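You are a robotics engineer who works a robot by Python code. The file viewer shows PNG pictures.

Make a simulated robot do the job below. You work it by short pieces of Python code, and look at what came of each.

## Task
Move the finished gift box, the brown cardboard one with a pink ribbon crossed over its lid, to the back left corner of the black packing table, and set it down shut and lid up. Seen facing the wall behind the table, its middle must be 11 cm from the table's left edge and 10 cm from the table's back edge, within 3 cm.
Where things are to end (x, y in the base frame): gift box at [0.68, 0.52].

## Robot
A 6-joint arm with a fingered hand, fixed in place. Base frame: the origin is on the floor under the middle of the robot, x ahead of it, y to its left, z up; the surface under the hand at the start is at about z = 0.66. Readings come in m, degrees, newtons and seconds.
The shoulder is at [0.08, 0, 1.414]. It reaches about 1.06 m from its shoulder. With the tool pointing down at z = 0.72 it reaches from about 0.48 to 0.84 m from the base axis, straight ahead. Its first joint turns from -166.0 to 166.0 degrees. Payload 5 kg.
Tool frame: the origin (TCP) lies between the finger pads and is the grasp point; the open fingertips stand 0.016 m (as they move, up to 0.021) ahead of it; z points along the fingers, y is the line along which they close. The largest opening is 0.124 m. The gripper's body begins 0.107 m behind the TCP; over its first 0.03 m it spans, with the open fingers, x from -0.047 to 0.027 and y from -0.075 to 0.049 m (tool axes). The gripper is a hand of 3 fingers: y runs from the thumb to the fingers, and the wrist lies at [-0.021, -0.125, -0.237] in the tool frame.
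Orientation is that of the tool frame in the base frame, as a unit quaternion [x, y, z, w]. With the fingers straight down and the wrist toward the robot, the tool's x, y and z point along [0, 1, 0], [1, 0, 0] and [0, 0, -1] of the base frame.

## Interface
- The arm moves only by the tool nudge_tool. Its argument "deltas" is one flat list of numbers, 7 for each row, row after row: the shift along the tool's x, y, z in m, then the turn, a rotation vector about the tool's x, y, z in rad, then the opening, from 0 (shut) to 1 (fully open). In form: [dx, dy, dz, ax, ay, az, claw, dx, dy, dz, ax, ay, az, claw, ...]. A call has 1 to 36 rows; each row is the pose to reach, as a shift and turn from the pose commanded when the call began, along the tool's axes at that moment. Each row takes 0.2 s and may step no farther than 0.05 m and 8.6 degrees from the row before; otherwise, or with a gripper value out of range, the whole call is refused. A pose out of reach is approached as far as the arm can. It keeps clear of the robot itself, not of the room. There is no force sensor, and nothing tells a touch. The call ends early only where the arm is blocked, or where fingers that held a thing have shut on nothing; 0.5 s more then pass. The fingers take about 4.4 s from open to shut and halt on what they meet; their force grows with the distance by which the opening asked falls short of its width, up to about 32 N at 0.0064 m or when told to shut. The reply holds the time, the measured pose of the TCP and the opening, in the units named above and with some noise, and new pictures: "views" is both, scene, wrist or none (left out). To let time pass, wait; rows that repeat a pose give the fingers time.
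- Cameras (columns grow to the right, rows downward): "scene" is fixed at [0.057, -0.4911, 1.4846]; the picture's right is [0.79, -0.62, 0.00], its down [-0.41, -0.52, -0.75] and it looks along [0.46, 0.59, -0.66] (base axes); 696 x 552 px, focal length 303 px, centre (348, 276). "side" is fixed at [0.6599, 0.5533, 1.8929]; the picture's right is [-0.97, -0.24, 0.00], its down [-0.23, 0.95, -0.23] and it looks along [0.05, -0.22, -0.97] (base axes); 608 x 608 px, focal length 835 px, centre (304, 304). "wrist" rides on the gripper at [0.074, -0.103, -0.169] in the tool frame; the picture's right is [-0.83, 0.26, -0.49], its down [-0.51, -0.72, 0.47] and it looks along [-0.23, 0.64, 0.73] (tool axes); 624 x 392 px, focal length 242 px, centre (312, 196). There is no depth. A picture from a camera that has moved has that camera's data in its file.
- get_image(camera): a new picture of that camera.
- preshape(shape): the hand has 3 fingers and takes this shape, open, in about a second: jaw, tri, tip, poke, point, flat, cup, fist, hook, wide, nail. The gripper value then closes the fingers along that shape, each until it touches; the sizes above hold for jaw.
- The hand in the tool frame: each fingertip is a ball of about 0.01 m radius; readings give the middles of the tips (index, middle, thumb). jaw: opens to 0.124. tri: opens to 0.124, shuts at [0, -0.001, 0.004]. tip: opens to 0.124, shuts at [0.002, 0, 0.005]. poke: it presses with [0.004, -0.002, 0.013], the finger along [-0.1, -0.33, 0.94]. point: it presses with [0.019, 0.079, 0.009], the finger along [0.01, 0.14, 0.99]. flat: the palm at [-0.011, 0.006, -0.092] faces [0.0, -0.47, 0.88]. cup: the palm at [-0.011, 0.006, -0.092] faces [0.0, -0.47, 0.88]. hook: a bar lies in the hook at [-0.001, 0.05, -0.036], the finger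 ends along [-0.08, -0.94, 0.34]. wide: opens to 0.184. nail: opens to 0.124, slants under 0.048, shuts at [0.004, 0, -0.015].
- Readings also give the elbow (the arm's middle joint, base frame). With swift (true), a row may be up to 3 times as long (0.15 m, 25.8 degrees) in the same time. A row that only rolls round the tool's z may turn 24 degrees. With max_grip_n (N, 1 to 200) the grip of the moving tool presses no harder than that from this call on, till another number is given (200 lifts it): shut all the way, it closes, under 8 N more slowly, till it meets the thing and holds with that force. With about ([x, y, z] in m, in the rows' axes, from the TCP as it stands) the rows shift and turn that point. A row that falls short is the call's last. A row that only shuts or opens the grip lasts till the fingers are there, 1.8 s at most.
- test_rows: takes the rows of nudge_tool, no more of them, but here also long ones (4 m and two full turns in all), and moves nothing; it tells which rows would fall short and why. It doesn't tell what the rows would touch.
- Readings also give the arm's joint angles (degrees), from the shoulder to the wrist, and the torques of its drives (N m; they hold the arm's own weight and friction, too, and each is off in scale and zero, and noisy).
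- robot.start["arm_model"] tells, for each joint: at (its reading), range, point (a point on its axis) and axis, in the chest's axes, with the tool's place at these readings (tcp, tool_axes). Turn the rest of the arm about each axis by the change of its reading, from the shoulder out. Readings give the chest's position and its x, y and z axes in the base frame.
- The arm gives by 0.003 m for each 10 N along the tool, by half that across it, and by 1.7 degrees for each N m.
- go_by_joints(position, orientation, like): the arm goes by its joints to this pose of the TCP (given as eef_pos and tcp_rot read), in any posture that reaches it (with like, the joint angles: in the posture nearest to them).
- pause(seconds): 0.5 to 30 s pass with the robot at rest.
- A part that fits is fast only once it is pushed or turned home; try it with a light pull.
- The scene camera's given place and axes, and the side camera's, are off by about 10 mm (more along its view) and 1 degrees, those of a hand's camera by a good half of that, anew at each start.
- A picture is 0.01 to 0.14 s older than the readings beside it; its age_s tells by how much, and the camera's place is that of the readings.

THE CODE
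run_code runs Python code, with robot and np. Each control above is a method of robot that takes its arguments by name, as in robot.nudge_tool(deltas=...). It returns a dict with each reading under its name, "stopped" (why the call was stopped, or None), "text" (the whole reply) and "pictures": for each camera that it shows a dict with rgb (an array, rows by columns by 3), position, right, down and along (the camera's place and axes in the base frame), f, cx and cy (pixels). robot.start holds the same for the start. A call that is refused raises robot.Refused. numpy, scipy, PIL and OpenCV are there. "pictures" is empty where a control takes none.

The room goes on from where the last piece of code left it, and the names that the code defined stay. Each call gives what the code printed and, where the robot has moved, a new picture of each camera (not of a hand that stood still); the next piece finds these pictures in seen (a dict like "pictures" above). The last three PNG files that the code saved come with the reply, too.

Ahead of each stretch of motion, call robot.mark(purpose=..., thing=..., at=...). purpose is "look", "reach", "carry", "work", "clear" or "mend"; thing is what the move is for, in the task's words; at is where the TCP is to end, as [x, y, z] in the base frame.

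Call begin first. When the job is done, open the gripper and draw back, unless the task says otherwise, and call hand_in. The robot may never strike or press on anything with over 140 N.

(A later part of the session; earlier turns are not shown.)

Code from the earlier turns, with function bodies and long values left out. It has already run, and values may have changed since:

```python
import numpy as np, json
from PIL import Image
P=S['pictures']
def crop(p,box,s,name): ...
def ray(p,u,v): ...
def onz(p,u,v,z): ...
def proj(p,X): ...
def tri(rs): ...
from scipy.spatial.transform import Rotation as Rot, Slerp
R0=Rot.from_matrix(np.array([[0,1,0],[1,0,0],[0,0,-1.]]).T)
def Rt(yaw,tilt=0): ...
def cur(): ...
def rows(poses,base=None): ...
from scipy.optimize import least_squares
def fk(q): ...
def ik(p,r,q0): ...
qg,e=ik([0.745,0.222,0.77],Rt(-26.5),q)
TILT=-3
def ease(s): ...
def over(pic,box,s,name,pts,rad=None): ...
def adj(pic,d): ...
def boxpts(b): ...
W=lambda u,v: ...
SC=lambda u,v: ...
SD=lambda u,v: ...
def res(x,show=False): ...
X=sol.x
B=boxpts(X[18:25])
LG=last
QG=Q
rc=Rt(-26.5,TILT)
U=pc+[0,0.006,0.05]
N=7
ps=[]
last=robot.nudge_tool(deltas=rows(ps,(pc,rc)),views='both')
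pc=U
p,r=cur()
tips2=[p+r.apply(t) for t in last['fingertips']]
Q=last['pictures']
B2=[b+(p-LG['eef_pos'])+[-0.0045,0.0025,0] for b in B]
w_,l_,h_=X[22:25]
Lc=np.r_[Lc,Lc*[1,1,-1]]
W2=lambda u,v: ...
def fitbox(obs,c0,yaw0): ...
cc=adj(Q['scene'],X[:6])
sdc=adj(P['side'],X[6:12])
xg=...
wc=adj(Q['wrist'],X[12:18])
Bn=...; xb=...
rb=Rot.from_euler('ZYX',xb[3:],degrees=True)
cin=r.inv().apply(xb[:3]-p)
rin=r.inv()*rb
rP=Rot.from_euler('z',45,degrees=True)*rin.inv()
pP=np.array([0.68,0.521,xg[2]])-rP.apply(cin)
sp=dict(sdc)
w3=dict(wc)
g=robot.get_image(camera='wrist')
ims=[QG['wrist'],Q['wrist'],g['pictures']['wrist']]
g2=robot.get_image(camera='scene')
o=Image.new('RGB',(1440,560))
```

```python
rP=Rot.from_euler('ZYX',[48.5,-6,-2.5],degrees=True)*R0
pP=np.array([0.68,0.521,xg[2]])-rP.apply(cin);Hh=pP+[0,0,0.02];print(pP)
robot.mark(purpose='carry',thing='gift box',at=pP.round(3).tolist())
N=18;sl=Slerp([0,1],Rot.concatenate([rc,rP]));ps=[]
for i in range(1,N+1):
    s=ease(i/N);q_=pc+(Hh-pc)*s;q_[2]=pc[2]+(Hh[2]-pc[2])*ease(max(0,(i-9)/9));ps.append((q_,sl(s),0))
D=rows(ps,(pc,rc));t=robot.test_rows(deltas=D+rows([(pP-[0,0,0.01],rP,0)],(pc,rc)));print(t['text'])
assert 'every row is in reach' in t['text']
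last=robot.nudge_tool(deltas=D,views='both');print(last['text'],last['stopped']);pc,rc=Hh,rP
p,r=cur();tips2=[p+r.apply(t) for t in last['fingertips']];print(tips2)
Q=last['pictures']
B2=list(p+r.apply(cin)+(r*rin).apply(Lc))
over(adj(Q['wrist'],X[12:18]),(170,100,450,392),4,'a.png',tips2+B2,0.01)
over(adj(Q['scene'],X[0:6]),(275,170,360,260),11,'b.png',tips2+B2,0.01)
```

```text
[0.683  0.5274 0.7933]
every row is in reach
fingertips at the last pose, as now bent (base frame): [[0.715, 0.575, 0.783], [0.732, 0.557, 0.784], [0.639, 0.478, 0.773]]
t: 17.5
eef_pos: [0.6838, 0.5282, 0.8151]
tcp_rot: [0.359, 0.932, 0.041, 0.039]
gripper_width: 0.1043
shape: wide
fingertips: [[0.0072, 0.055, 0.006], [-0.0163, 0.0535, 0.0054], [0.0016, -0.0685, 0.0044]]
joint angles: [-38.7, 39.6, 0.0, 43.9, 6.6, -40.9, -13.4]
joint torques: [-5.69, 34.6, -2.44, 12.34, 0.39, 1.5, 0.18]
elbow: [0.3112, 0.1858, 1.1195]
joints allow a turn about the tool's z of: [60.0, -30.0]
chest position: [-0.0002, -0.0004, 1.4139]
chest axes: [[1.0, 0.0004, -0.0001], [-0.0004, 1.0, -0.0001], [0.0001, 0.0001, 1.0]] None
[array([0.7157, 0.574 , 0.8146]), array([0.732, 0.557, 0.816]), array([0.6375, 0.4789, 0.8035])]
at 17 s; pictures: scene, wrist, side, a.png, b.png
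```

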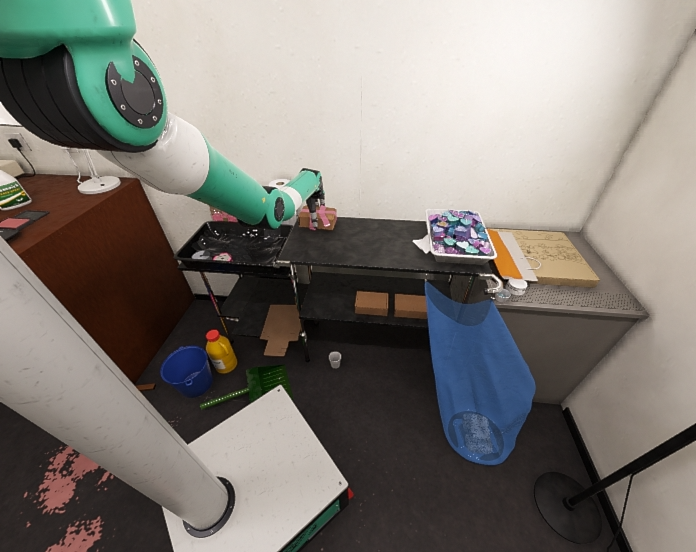

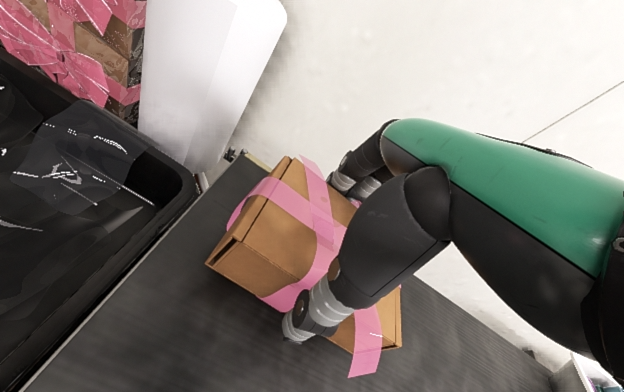

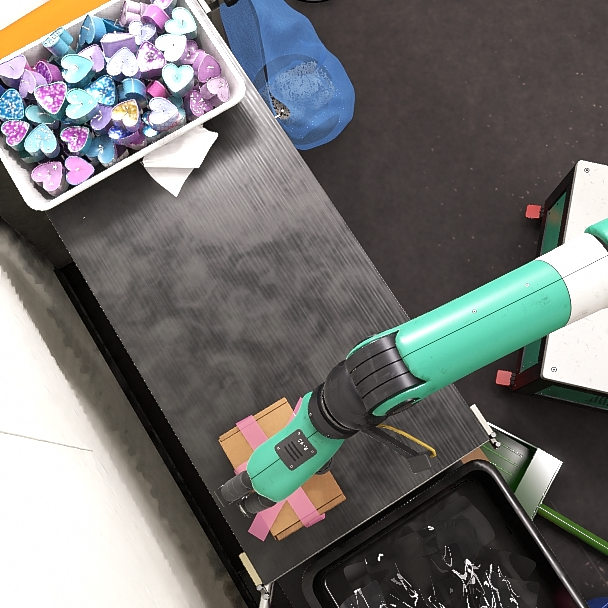

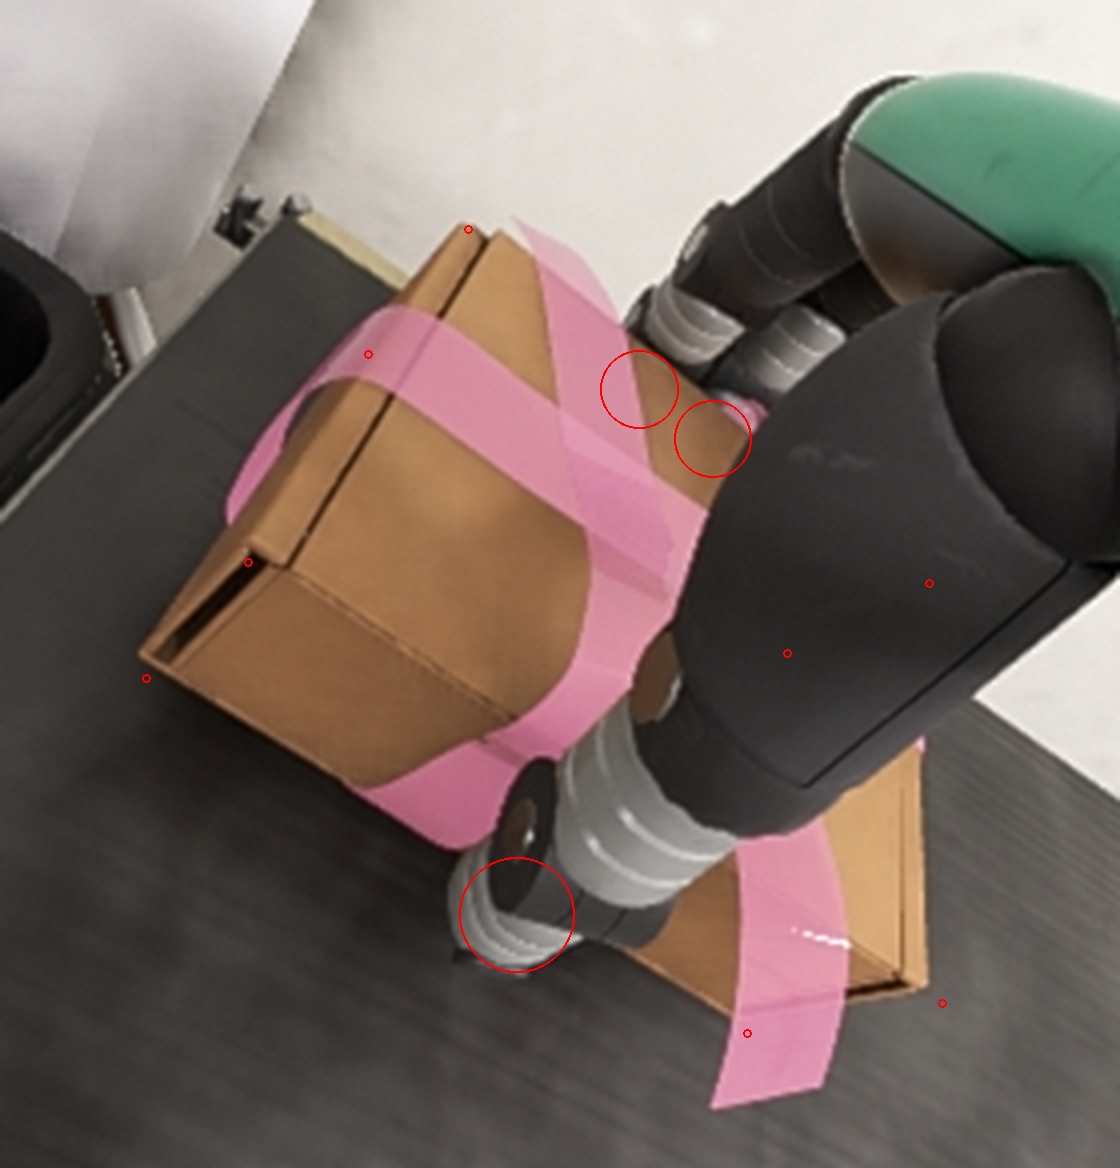

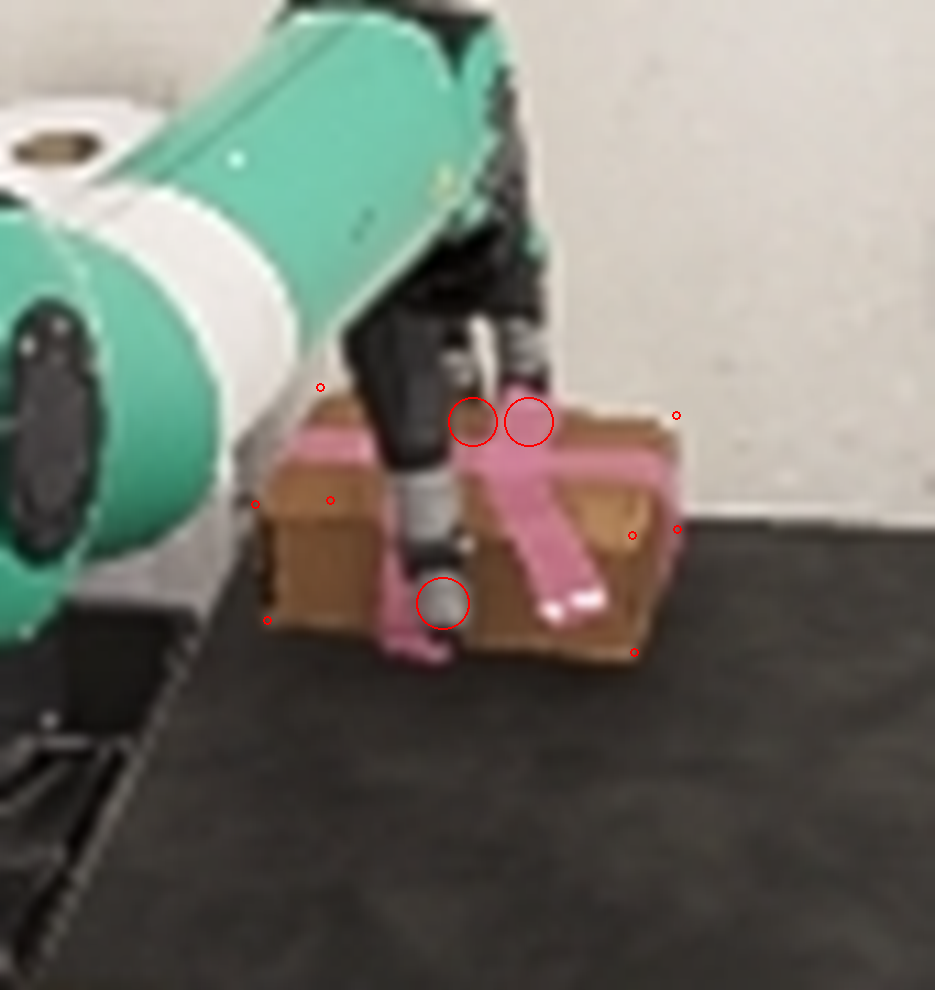

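```python
bl=np.r_[X[25:27],X[20]];fl=np.r_[X[27:29],X[20]];fv=(fl-bl)/np.linalg.norm(fl-bl);rv=np.array([-fv[1],fv[0],0])
c=np.mean([onz(sdc,*uv,0.829) for uv in [(218,436),(286,397),(346,499),(279,541)]],0)
print('centre',c,'from left',(c-bl)@rv,'from back',(c-bl)@fv)
assert np.linalg.norm(c[:2]-[.68,.52])<0.012
Dn=pc+[-0.001,-0.002,-0.025];N=7
robot.mark(purpose='carry',thing='gift box',at=Dn.round(3).tolist())
ps=[(pc+(Dn-pc)*ease(i/N),rc,0) for i in range(1,N+1)]
last=robot.nudge_tool(deltas=rows(ps,(pc,rc)),views='both');print(last['text'],last['stopped']);pc=Dn
Qh=Q;Q=last['pictures']
crop(Q['wrist'],(170,100,450,392),4,'a.png');crop(Q['scene'],(275,170,360,260),11,'b.png')
```

```text
centre [0.6825 0.5225 0.829 ] from left 0.11273047613248456 from back 0.09826993438815076
t: 19.1
eef_pos: [0.6836, 0.526, 0.7917]
tcp_rot: [0.359, 0.932, 0.04, 0.04]
gripper_width: 0.1043
shape: wide
fingertips: [[0.0072, 0.055, 0.006], [-0.0163, 0.0535, 0.0054], [0.001, -0.067, 0.004]]
joint angles: [-38.6, 40.7, 0.0, 38.2, 7.3, -36.3, -14.4]
joint torques: [-5.92, 32.68, -2.33, 9.96, 0.28, 1.14, 0.19]
elbow: [0.3151, 0.1941, 1.1234]
joints allow a turn about the tool's z of: [50.0, -20.0]
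chest position: [-0.0004, -0.0005, 1.4139]
chest axes: [[1.0, 0.0004, 0.0001], [-0.0004, 1.0, 0.0], [-0.0001, 0.0, 1.0]] None
at 19 s; pictures: scene, wrist, side, a.png, b.png
```

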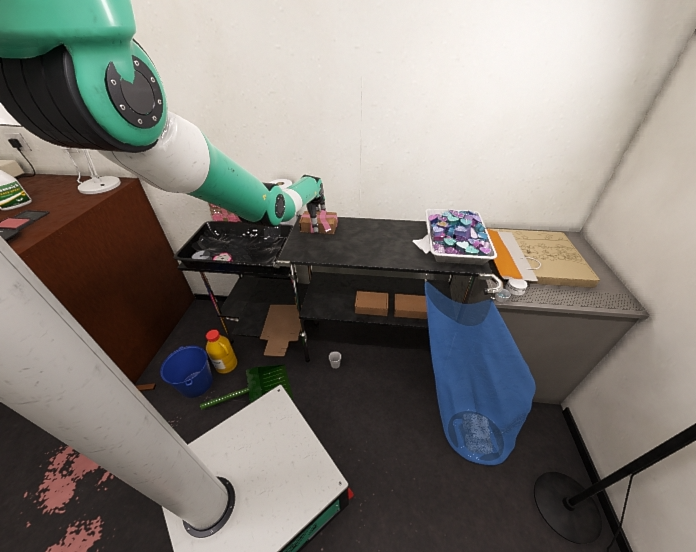

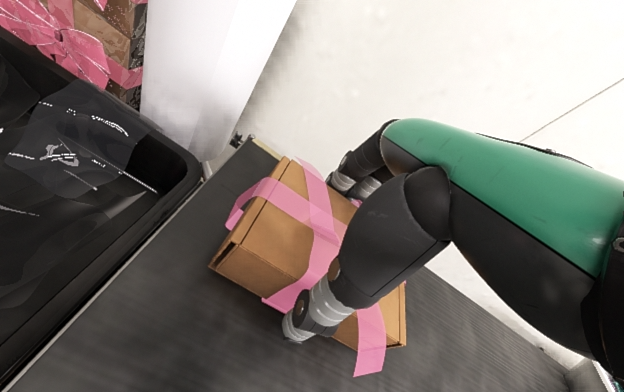

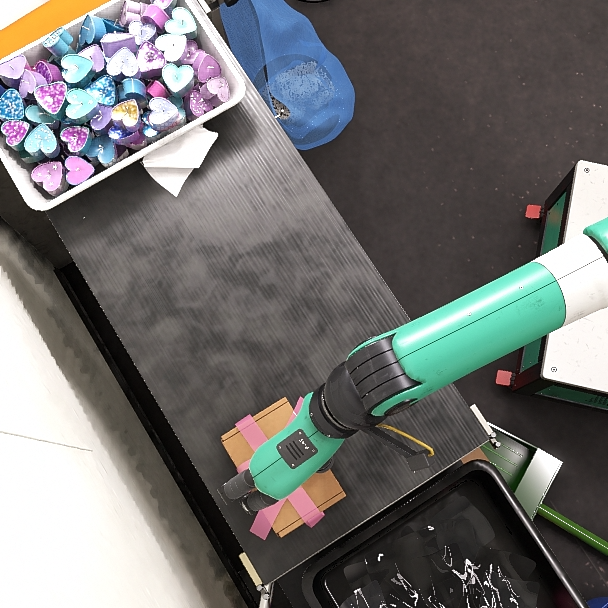

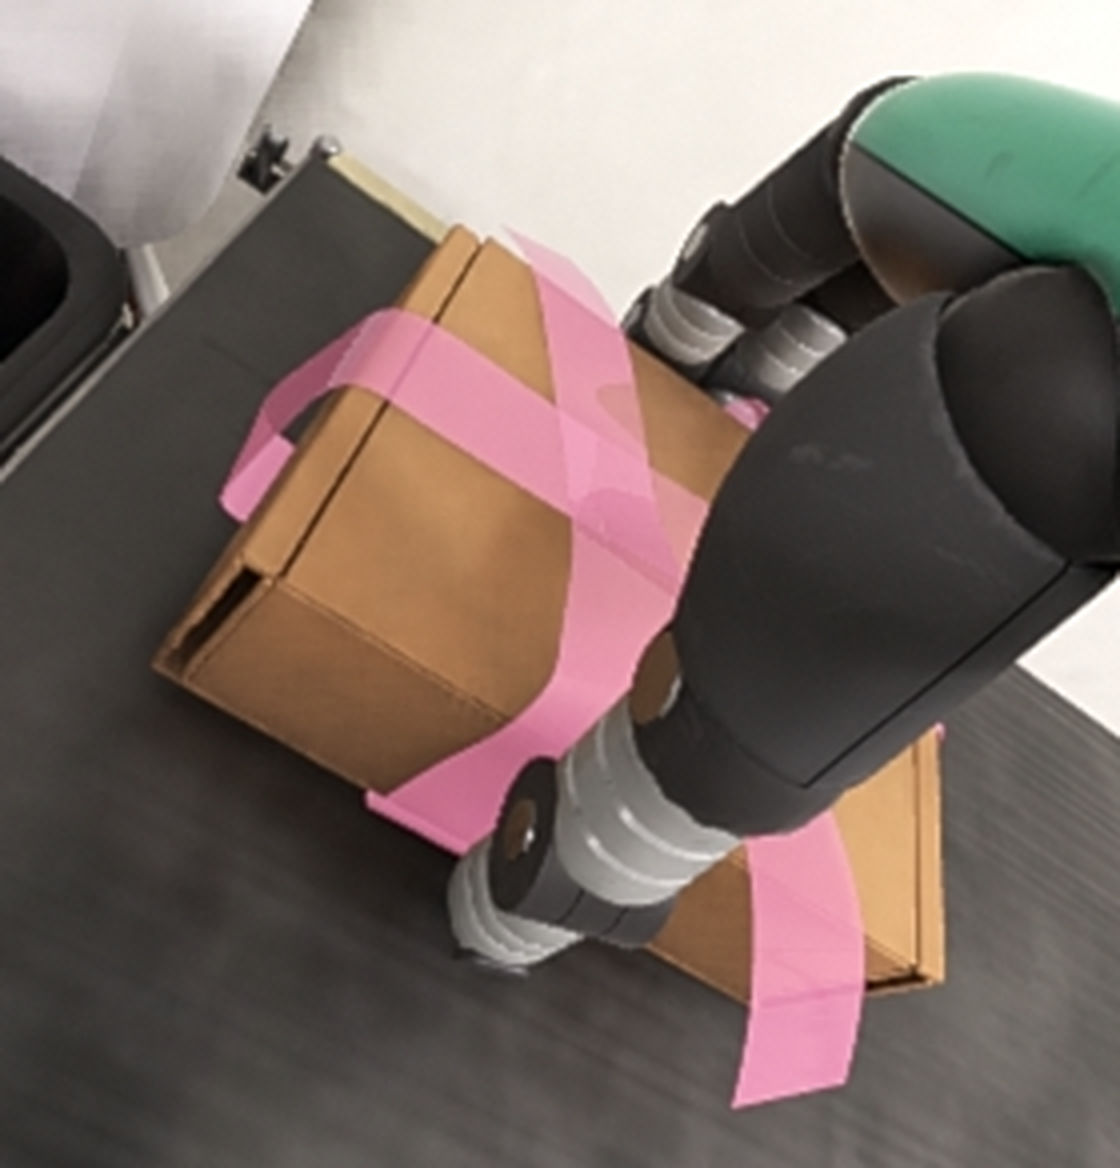

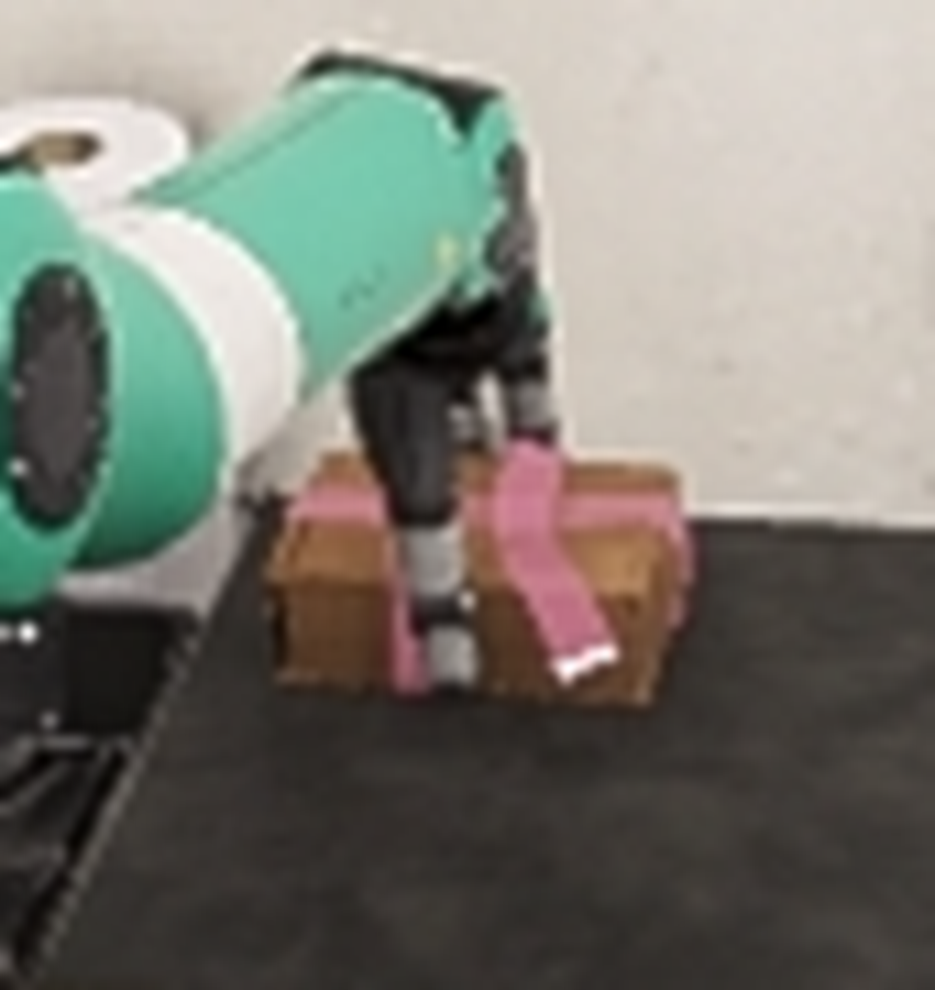

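```python
O=pc+0.005*fv;E=O+[0,0,0.14]+0.11*fv
robot.mark(purpose='clear',thing='gift box',at=E.round(3).tolist())
ps=[(pc,rc,0.66),(pc+0.002*fv,rc,0.72),(pc+0.004*fv,rc,0.77),(O,rc,0.81)]
N=13
for i in range(1,N+1):
    s=i/N;ps.append((O+np.array([0,0,0.14])*ease(s)+0.11*fv*ease(max(0,(i-5)/8)),rc,0.81))
last=robot.nudge_tool(deltas=rows(ps,(pc,rc)),views='both');print(last['text'],last['stopped']);pc=E
Q=last['pictures']
crop(Q['wrist'],(170,100,400,330),4,'a.png');crop(Q['scene'],(275,170,360,260),11,'b.png')
sp=robot.get_image(camera='side')['pictures']['side'];crop(sp,(190,380,390,600),5,'c.png')
```

```text
t: 23.6
eef_pos: [0.6011, 0.4453, 0.9293]
tcp_rot: [0.359, 0.932, 0.043, 0.04]
gripper_width: 0.1497
shape: wide
fingertips: [[0.0088, 0.0835, -0.0044], [-0.0162, 0.0835, -0.0031], [0.0001, -0.0851, -0.0049]]
joint angles: [-37.3, 21.2, 0.0, 92.5, 5.6, -70.9, -11.2]
joint torques: [-6.02, 27.43, -2.28, 11.53, 0.43, 1.39, 0.29]
elbow: [0.2272, 0.1116, 1.0408]
joints allow a turn about the tool's z of: [140.0, -110.0]
chest position: [-0.0003, -0.0005, 1.4139]
chest axes: [[1.0, 0.0004, 0.0], [-0.0004, 1.0, 0.0], [0.0, 0.0, 1.0]] None
at 24 s; pictures: scene, wrist, side, a.png, b.png, c.png
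```

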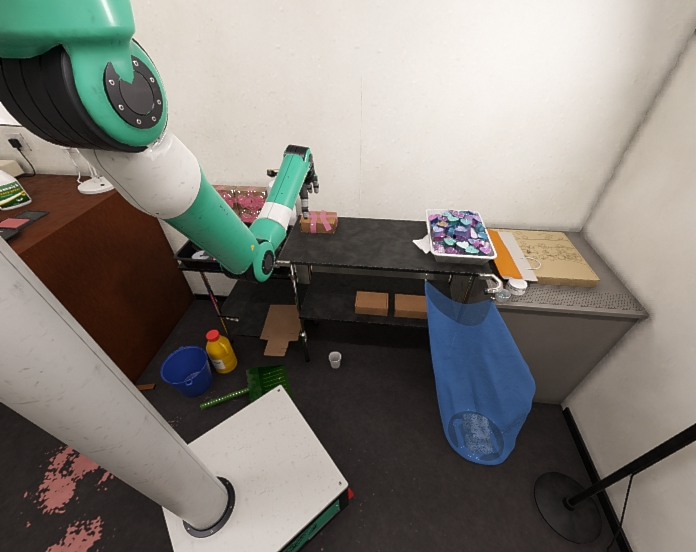

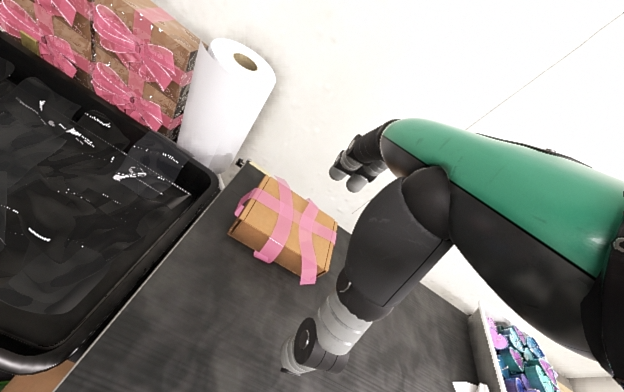

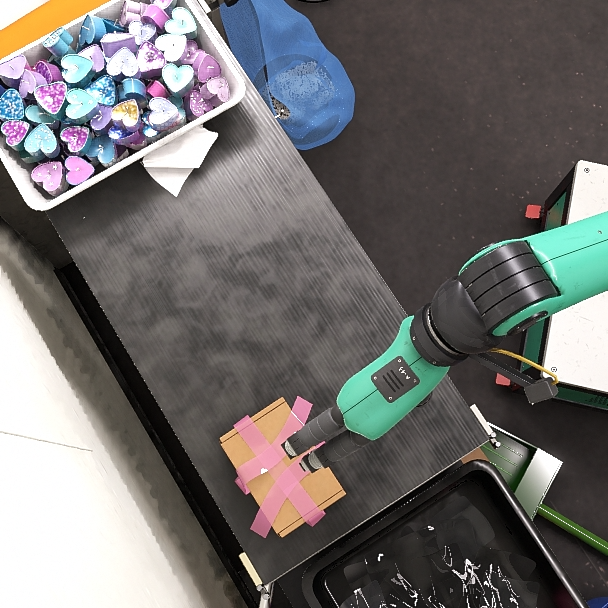

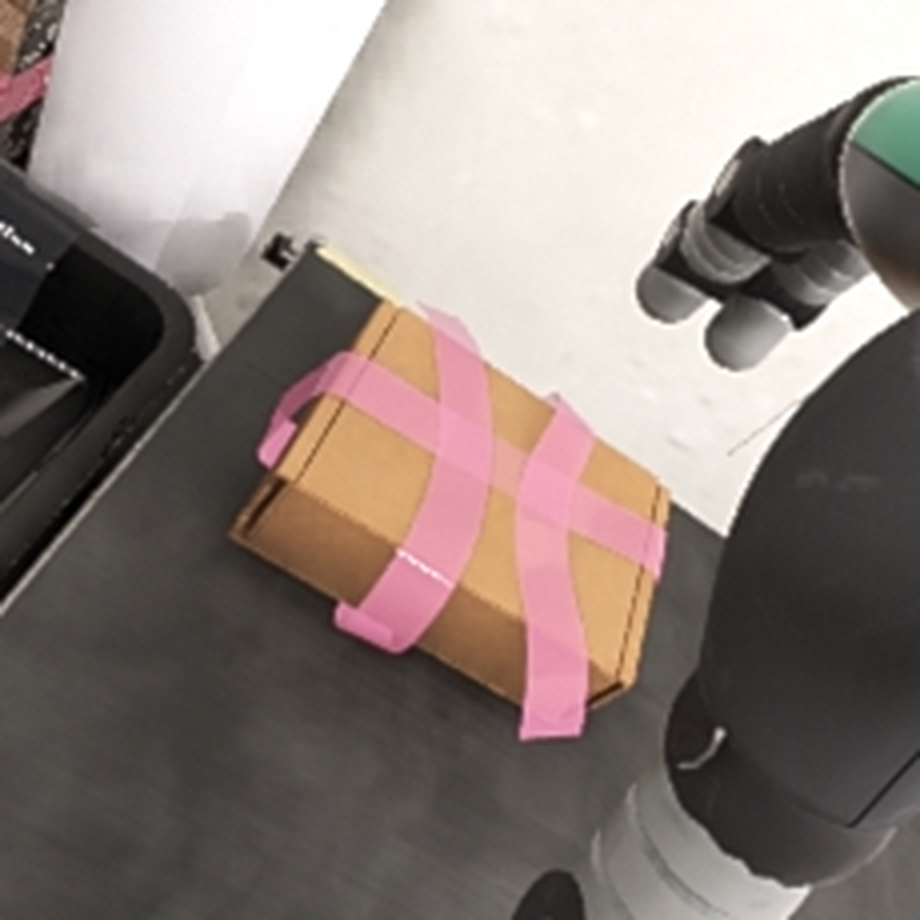

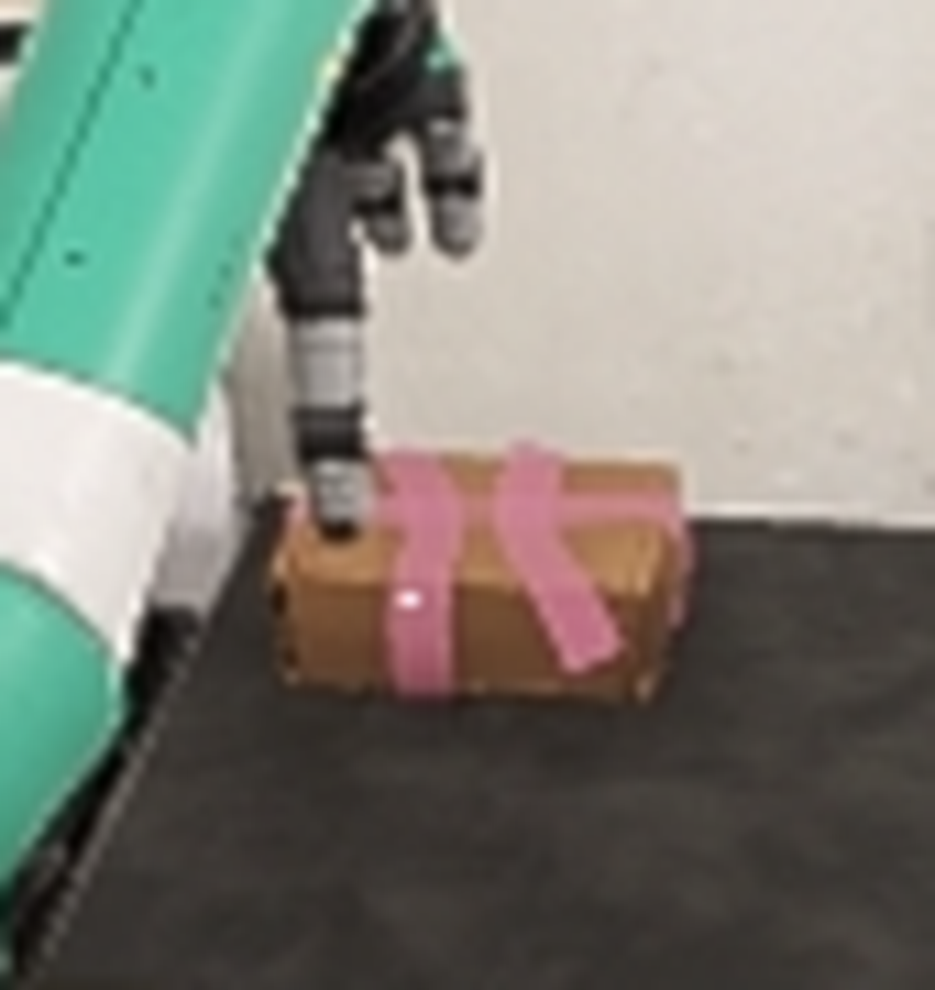

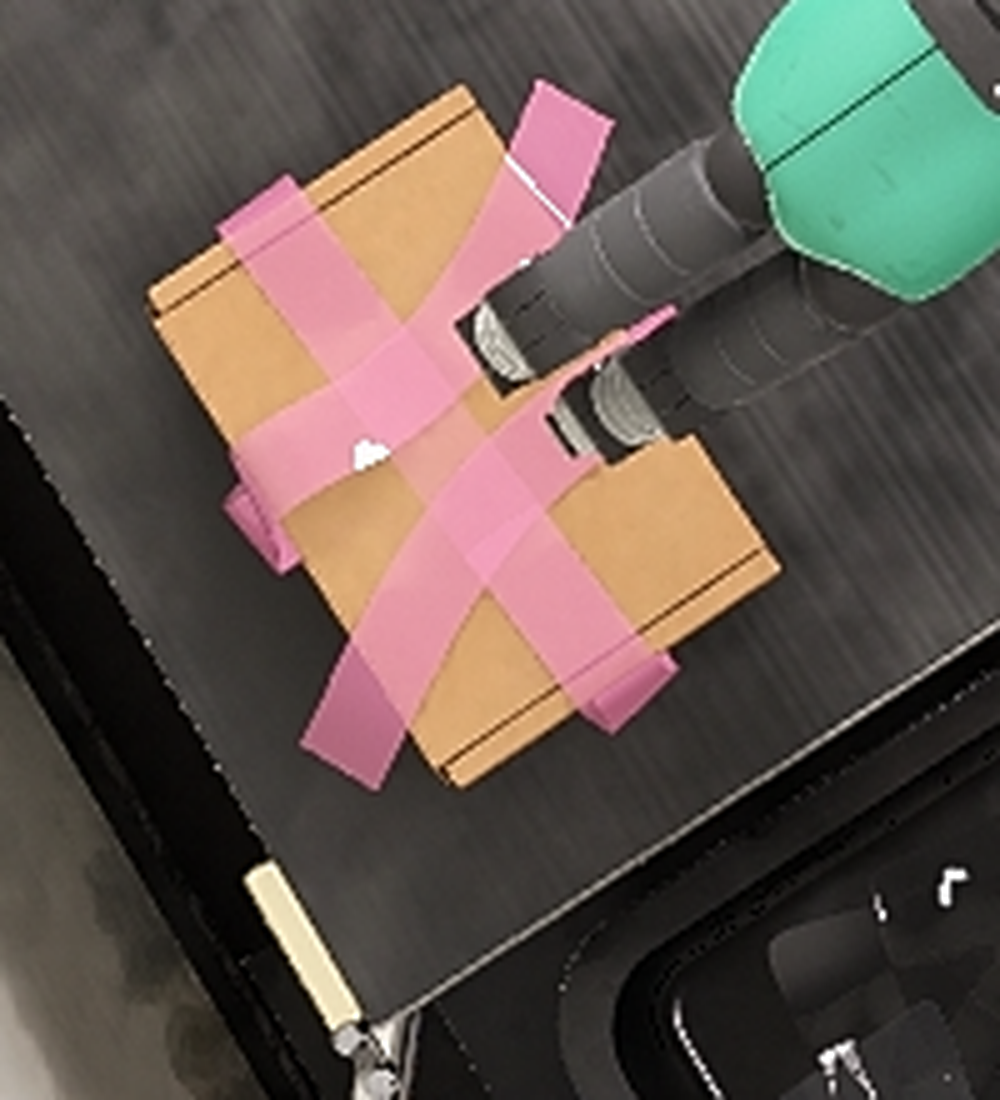

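```python
c=np.mean([onz(sdc,*(np.array(uv)/5+[190,380]),0.809) for uv in [(147,294),(464,84),(781,569),(460,789)]],0)
print('centre',c,'from left',(c-bl)@rv,'from back',(c-bl)@fv)
print('roll px now expected',proj(adj(Q['wrist'],X[12:18]),X[29:32]))
```

```text
centre [0.6829 0.5202 0.809 ] from left 0.11471393364578043 from back 0.09963210256826194
roll px now expected [244.5362  62.083 ]
at 24 s; pictures: none, as the robot has not moved
```

Request:
hand_in()

```text
Handed in.
```

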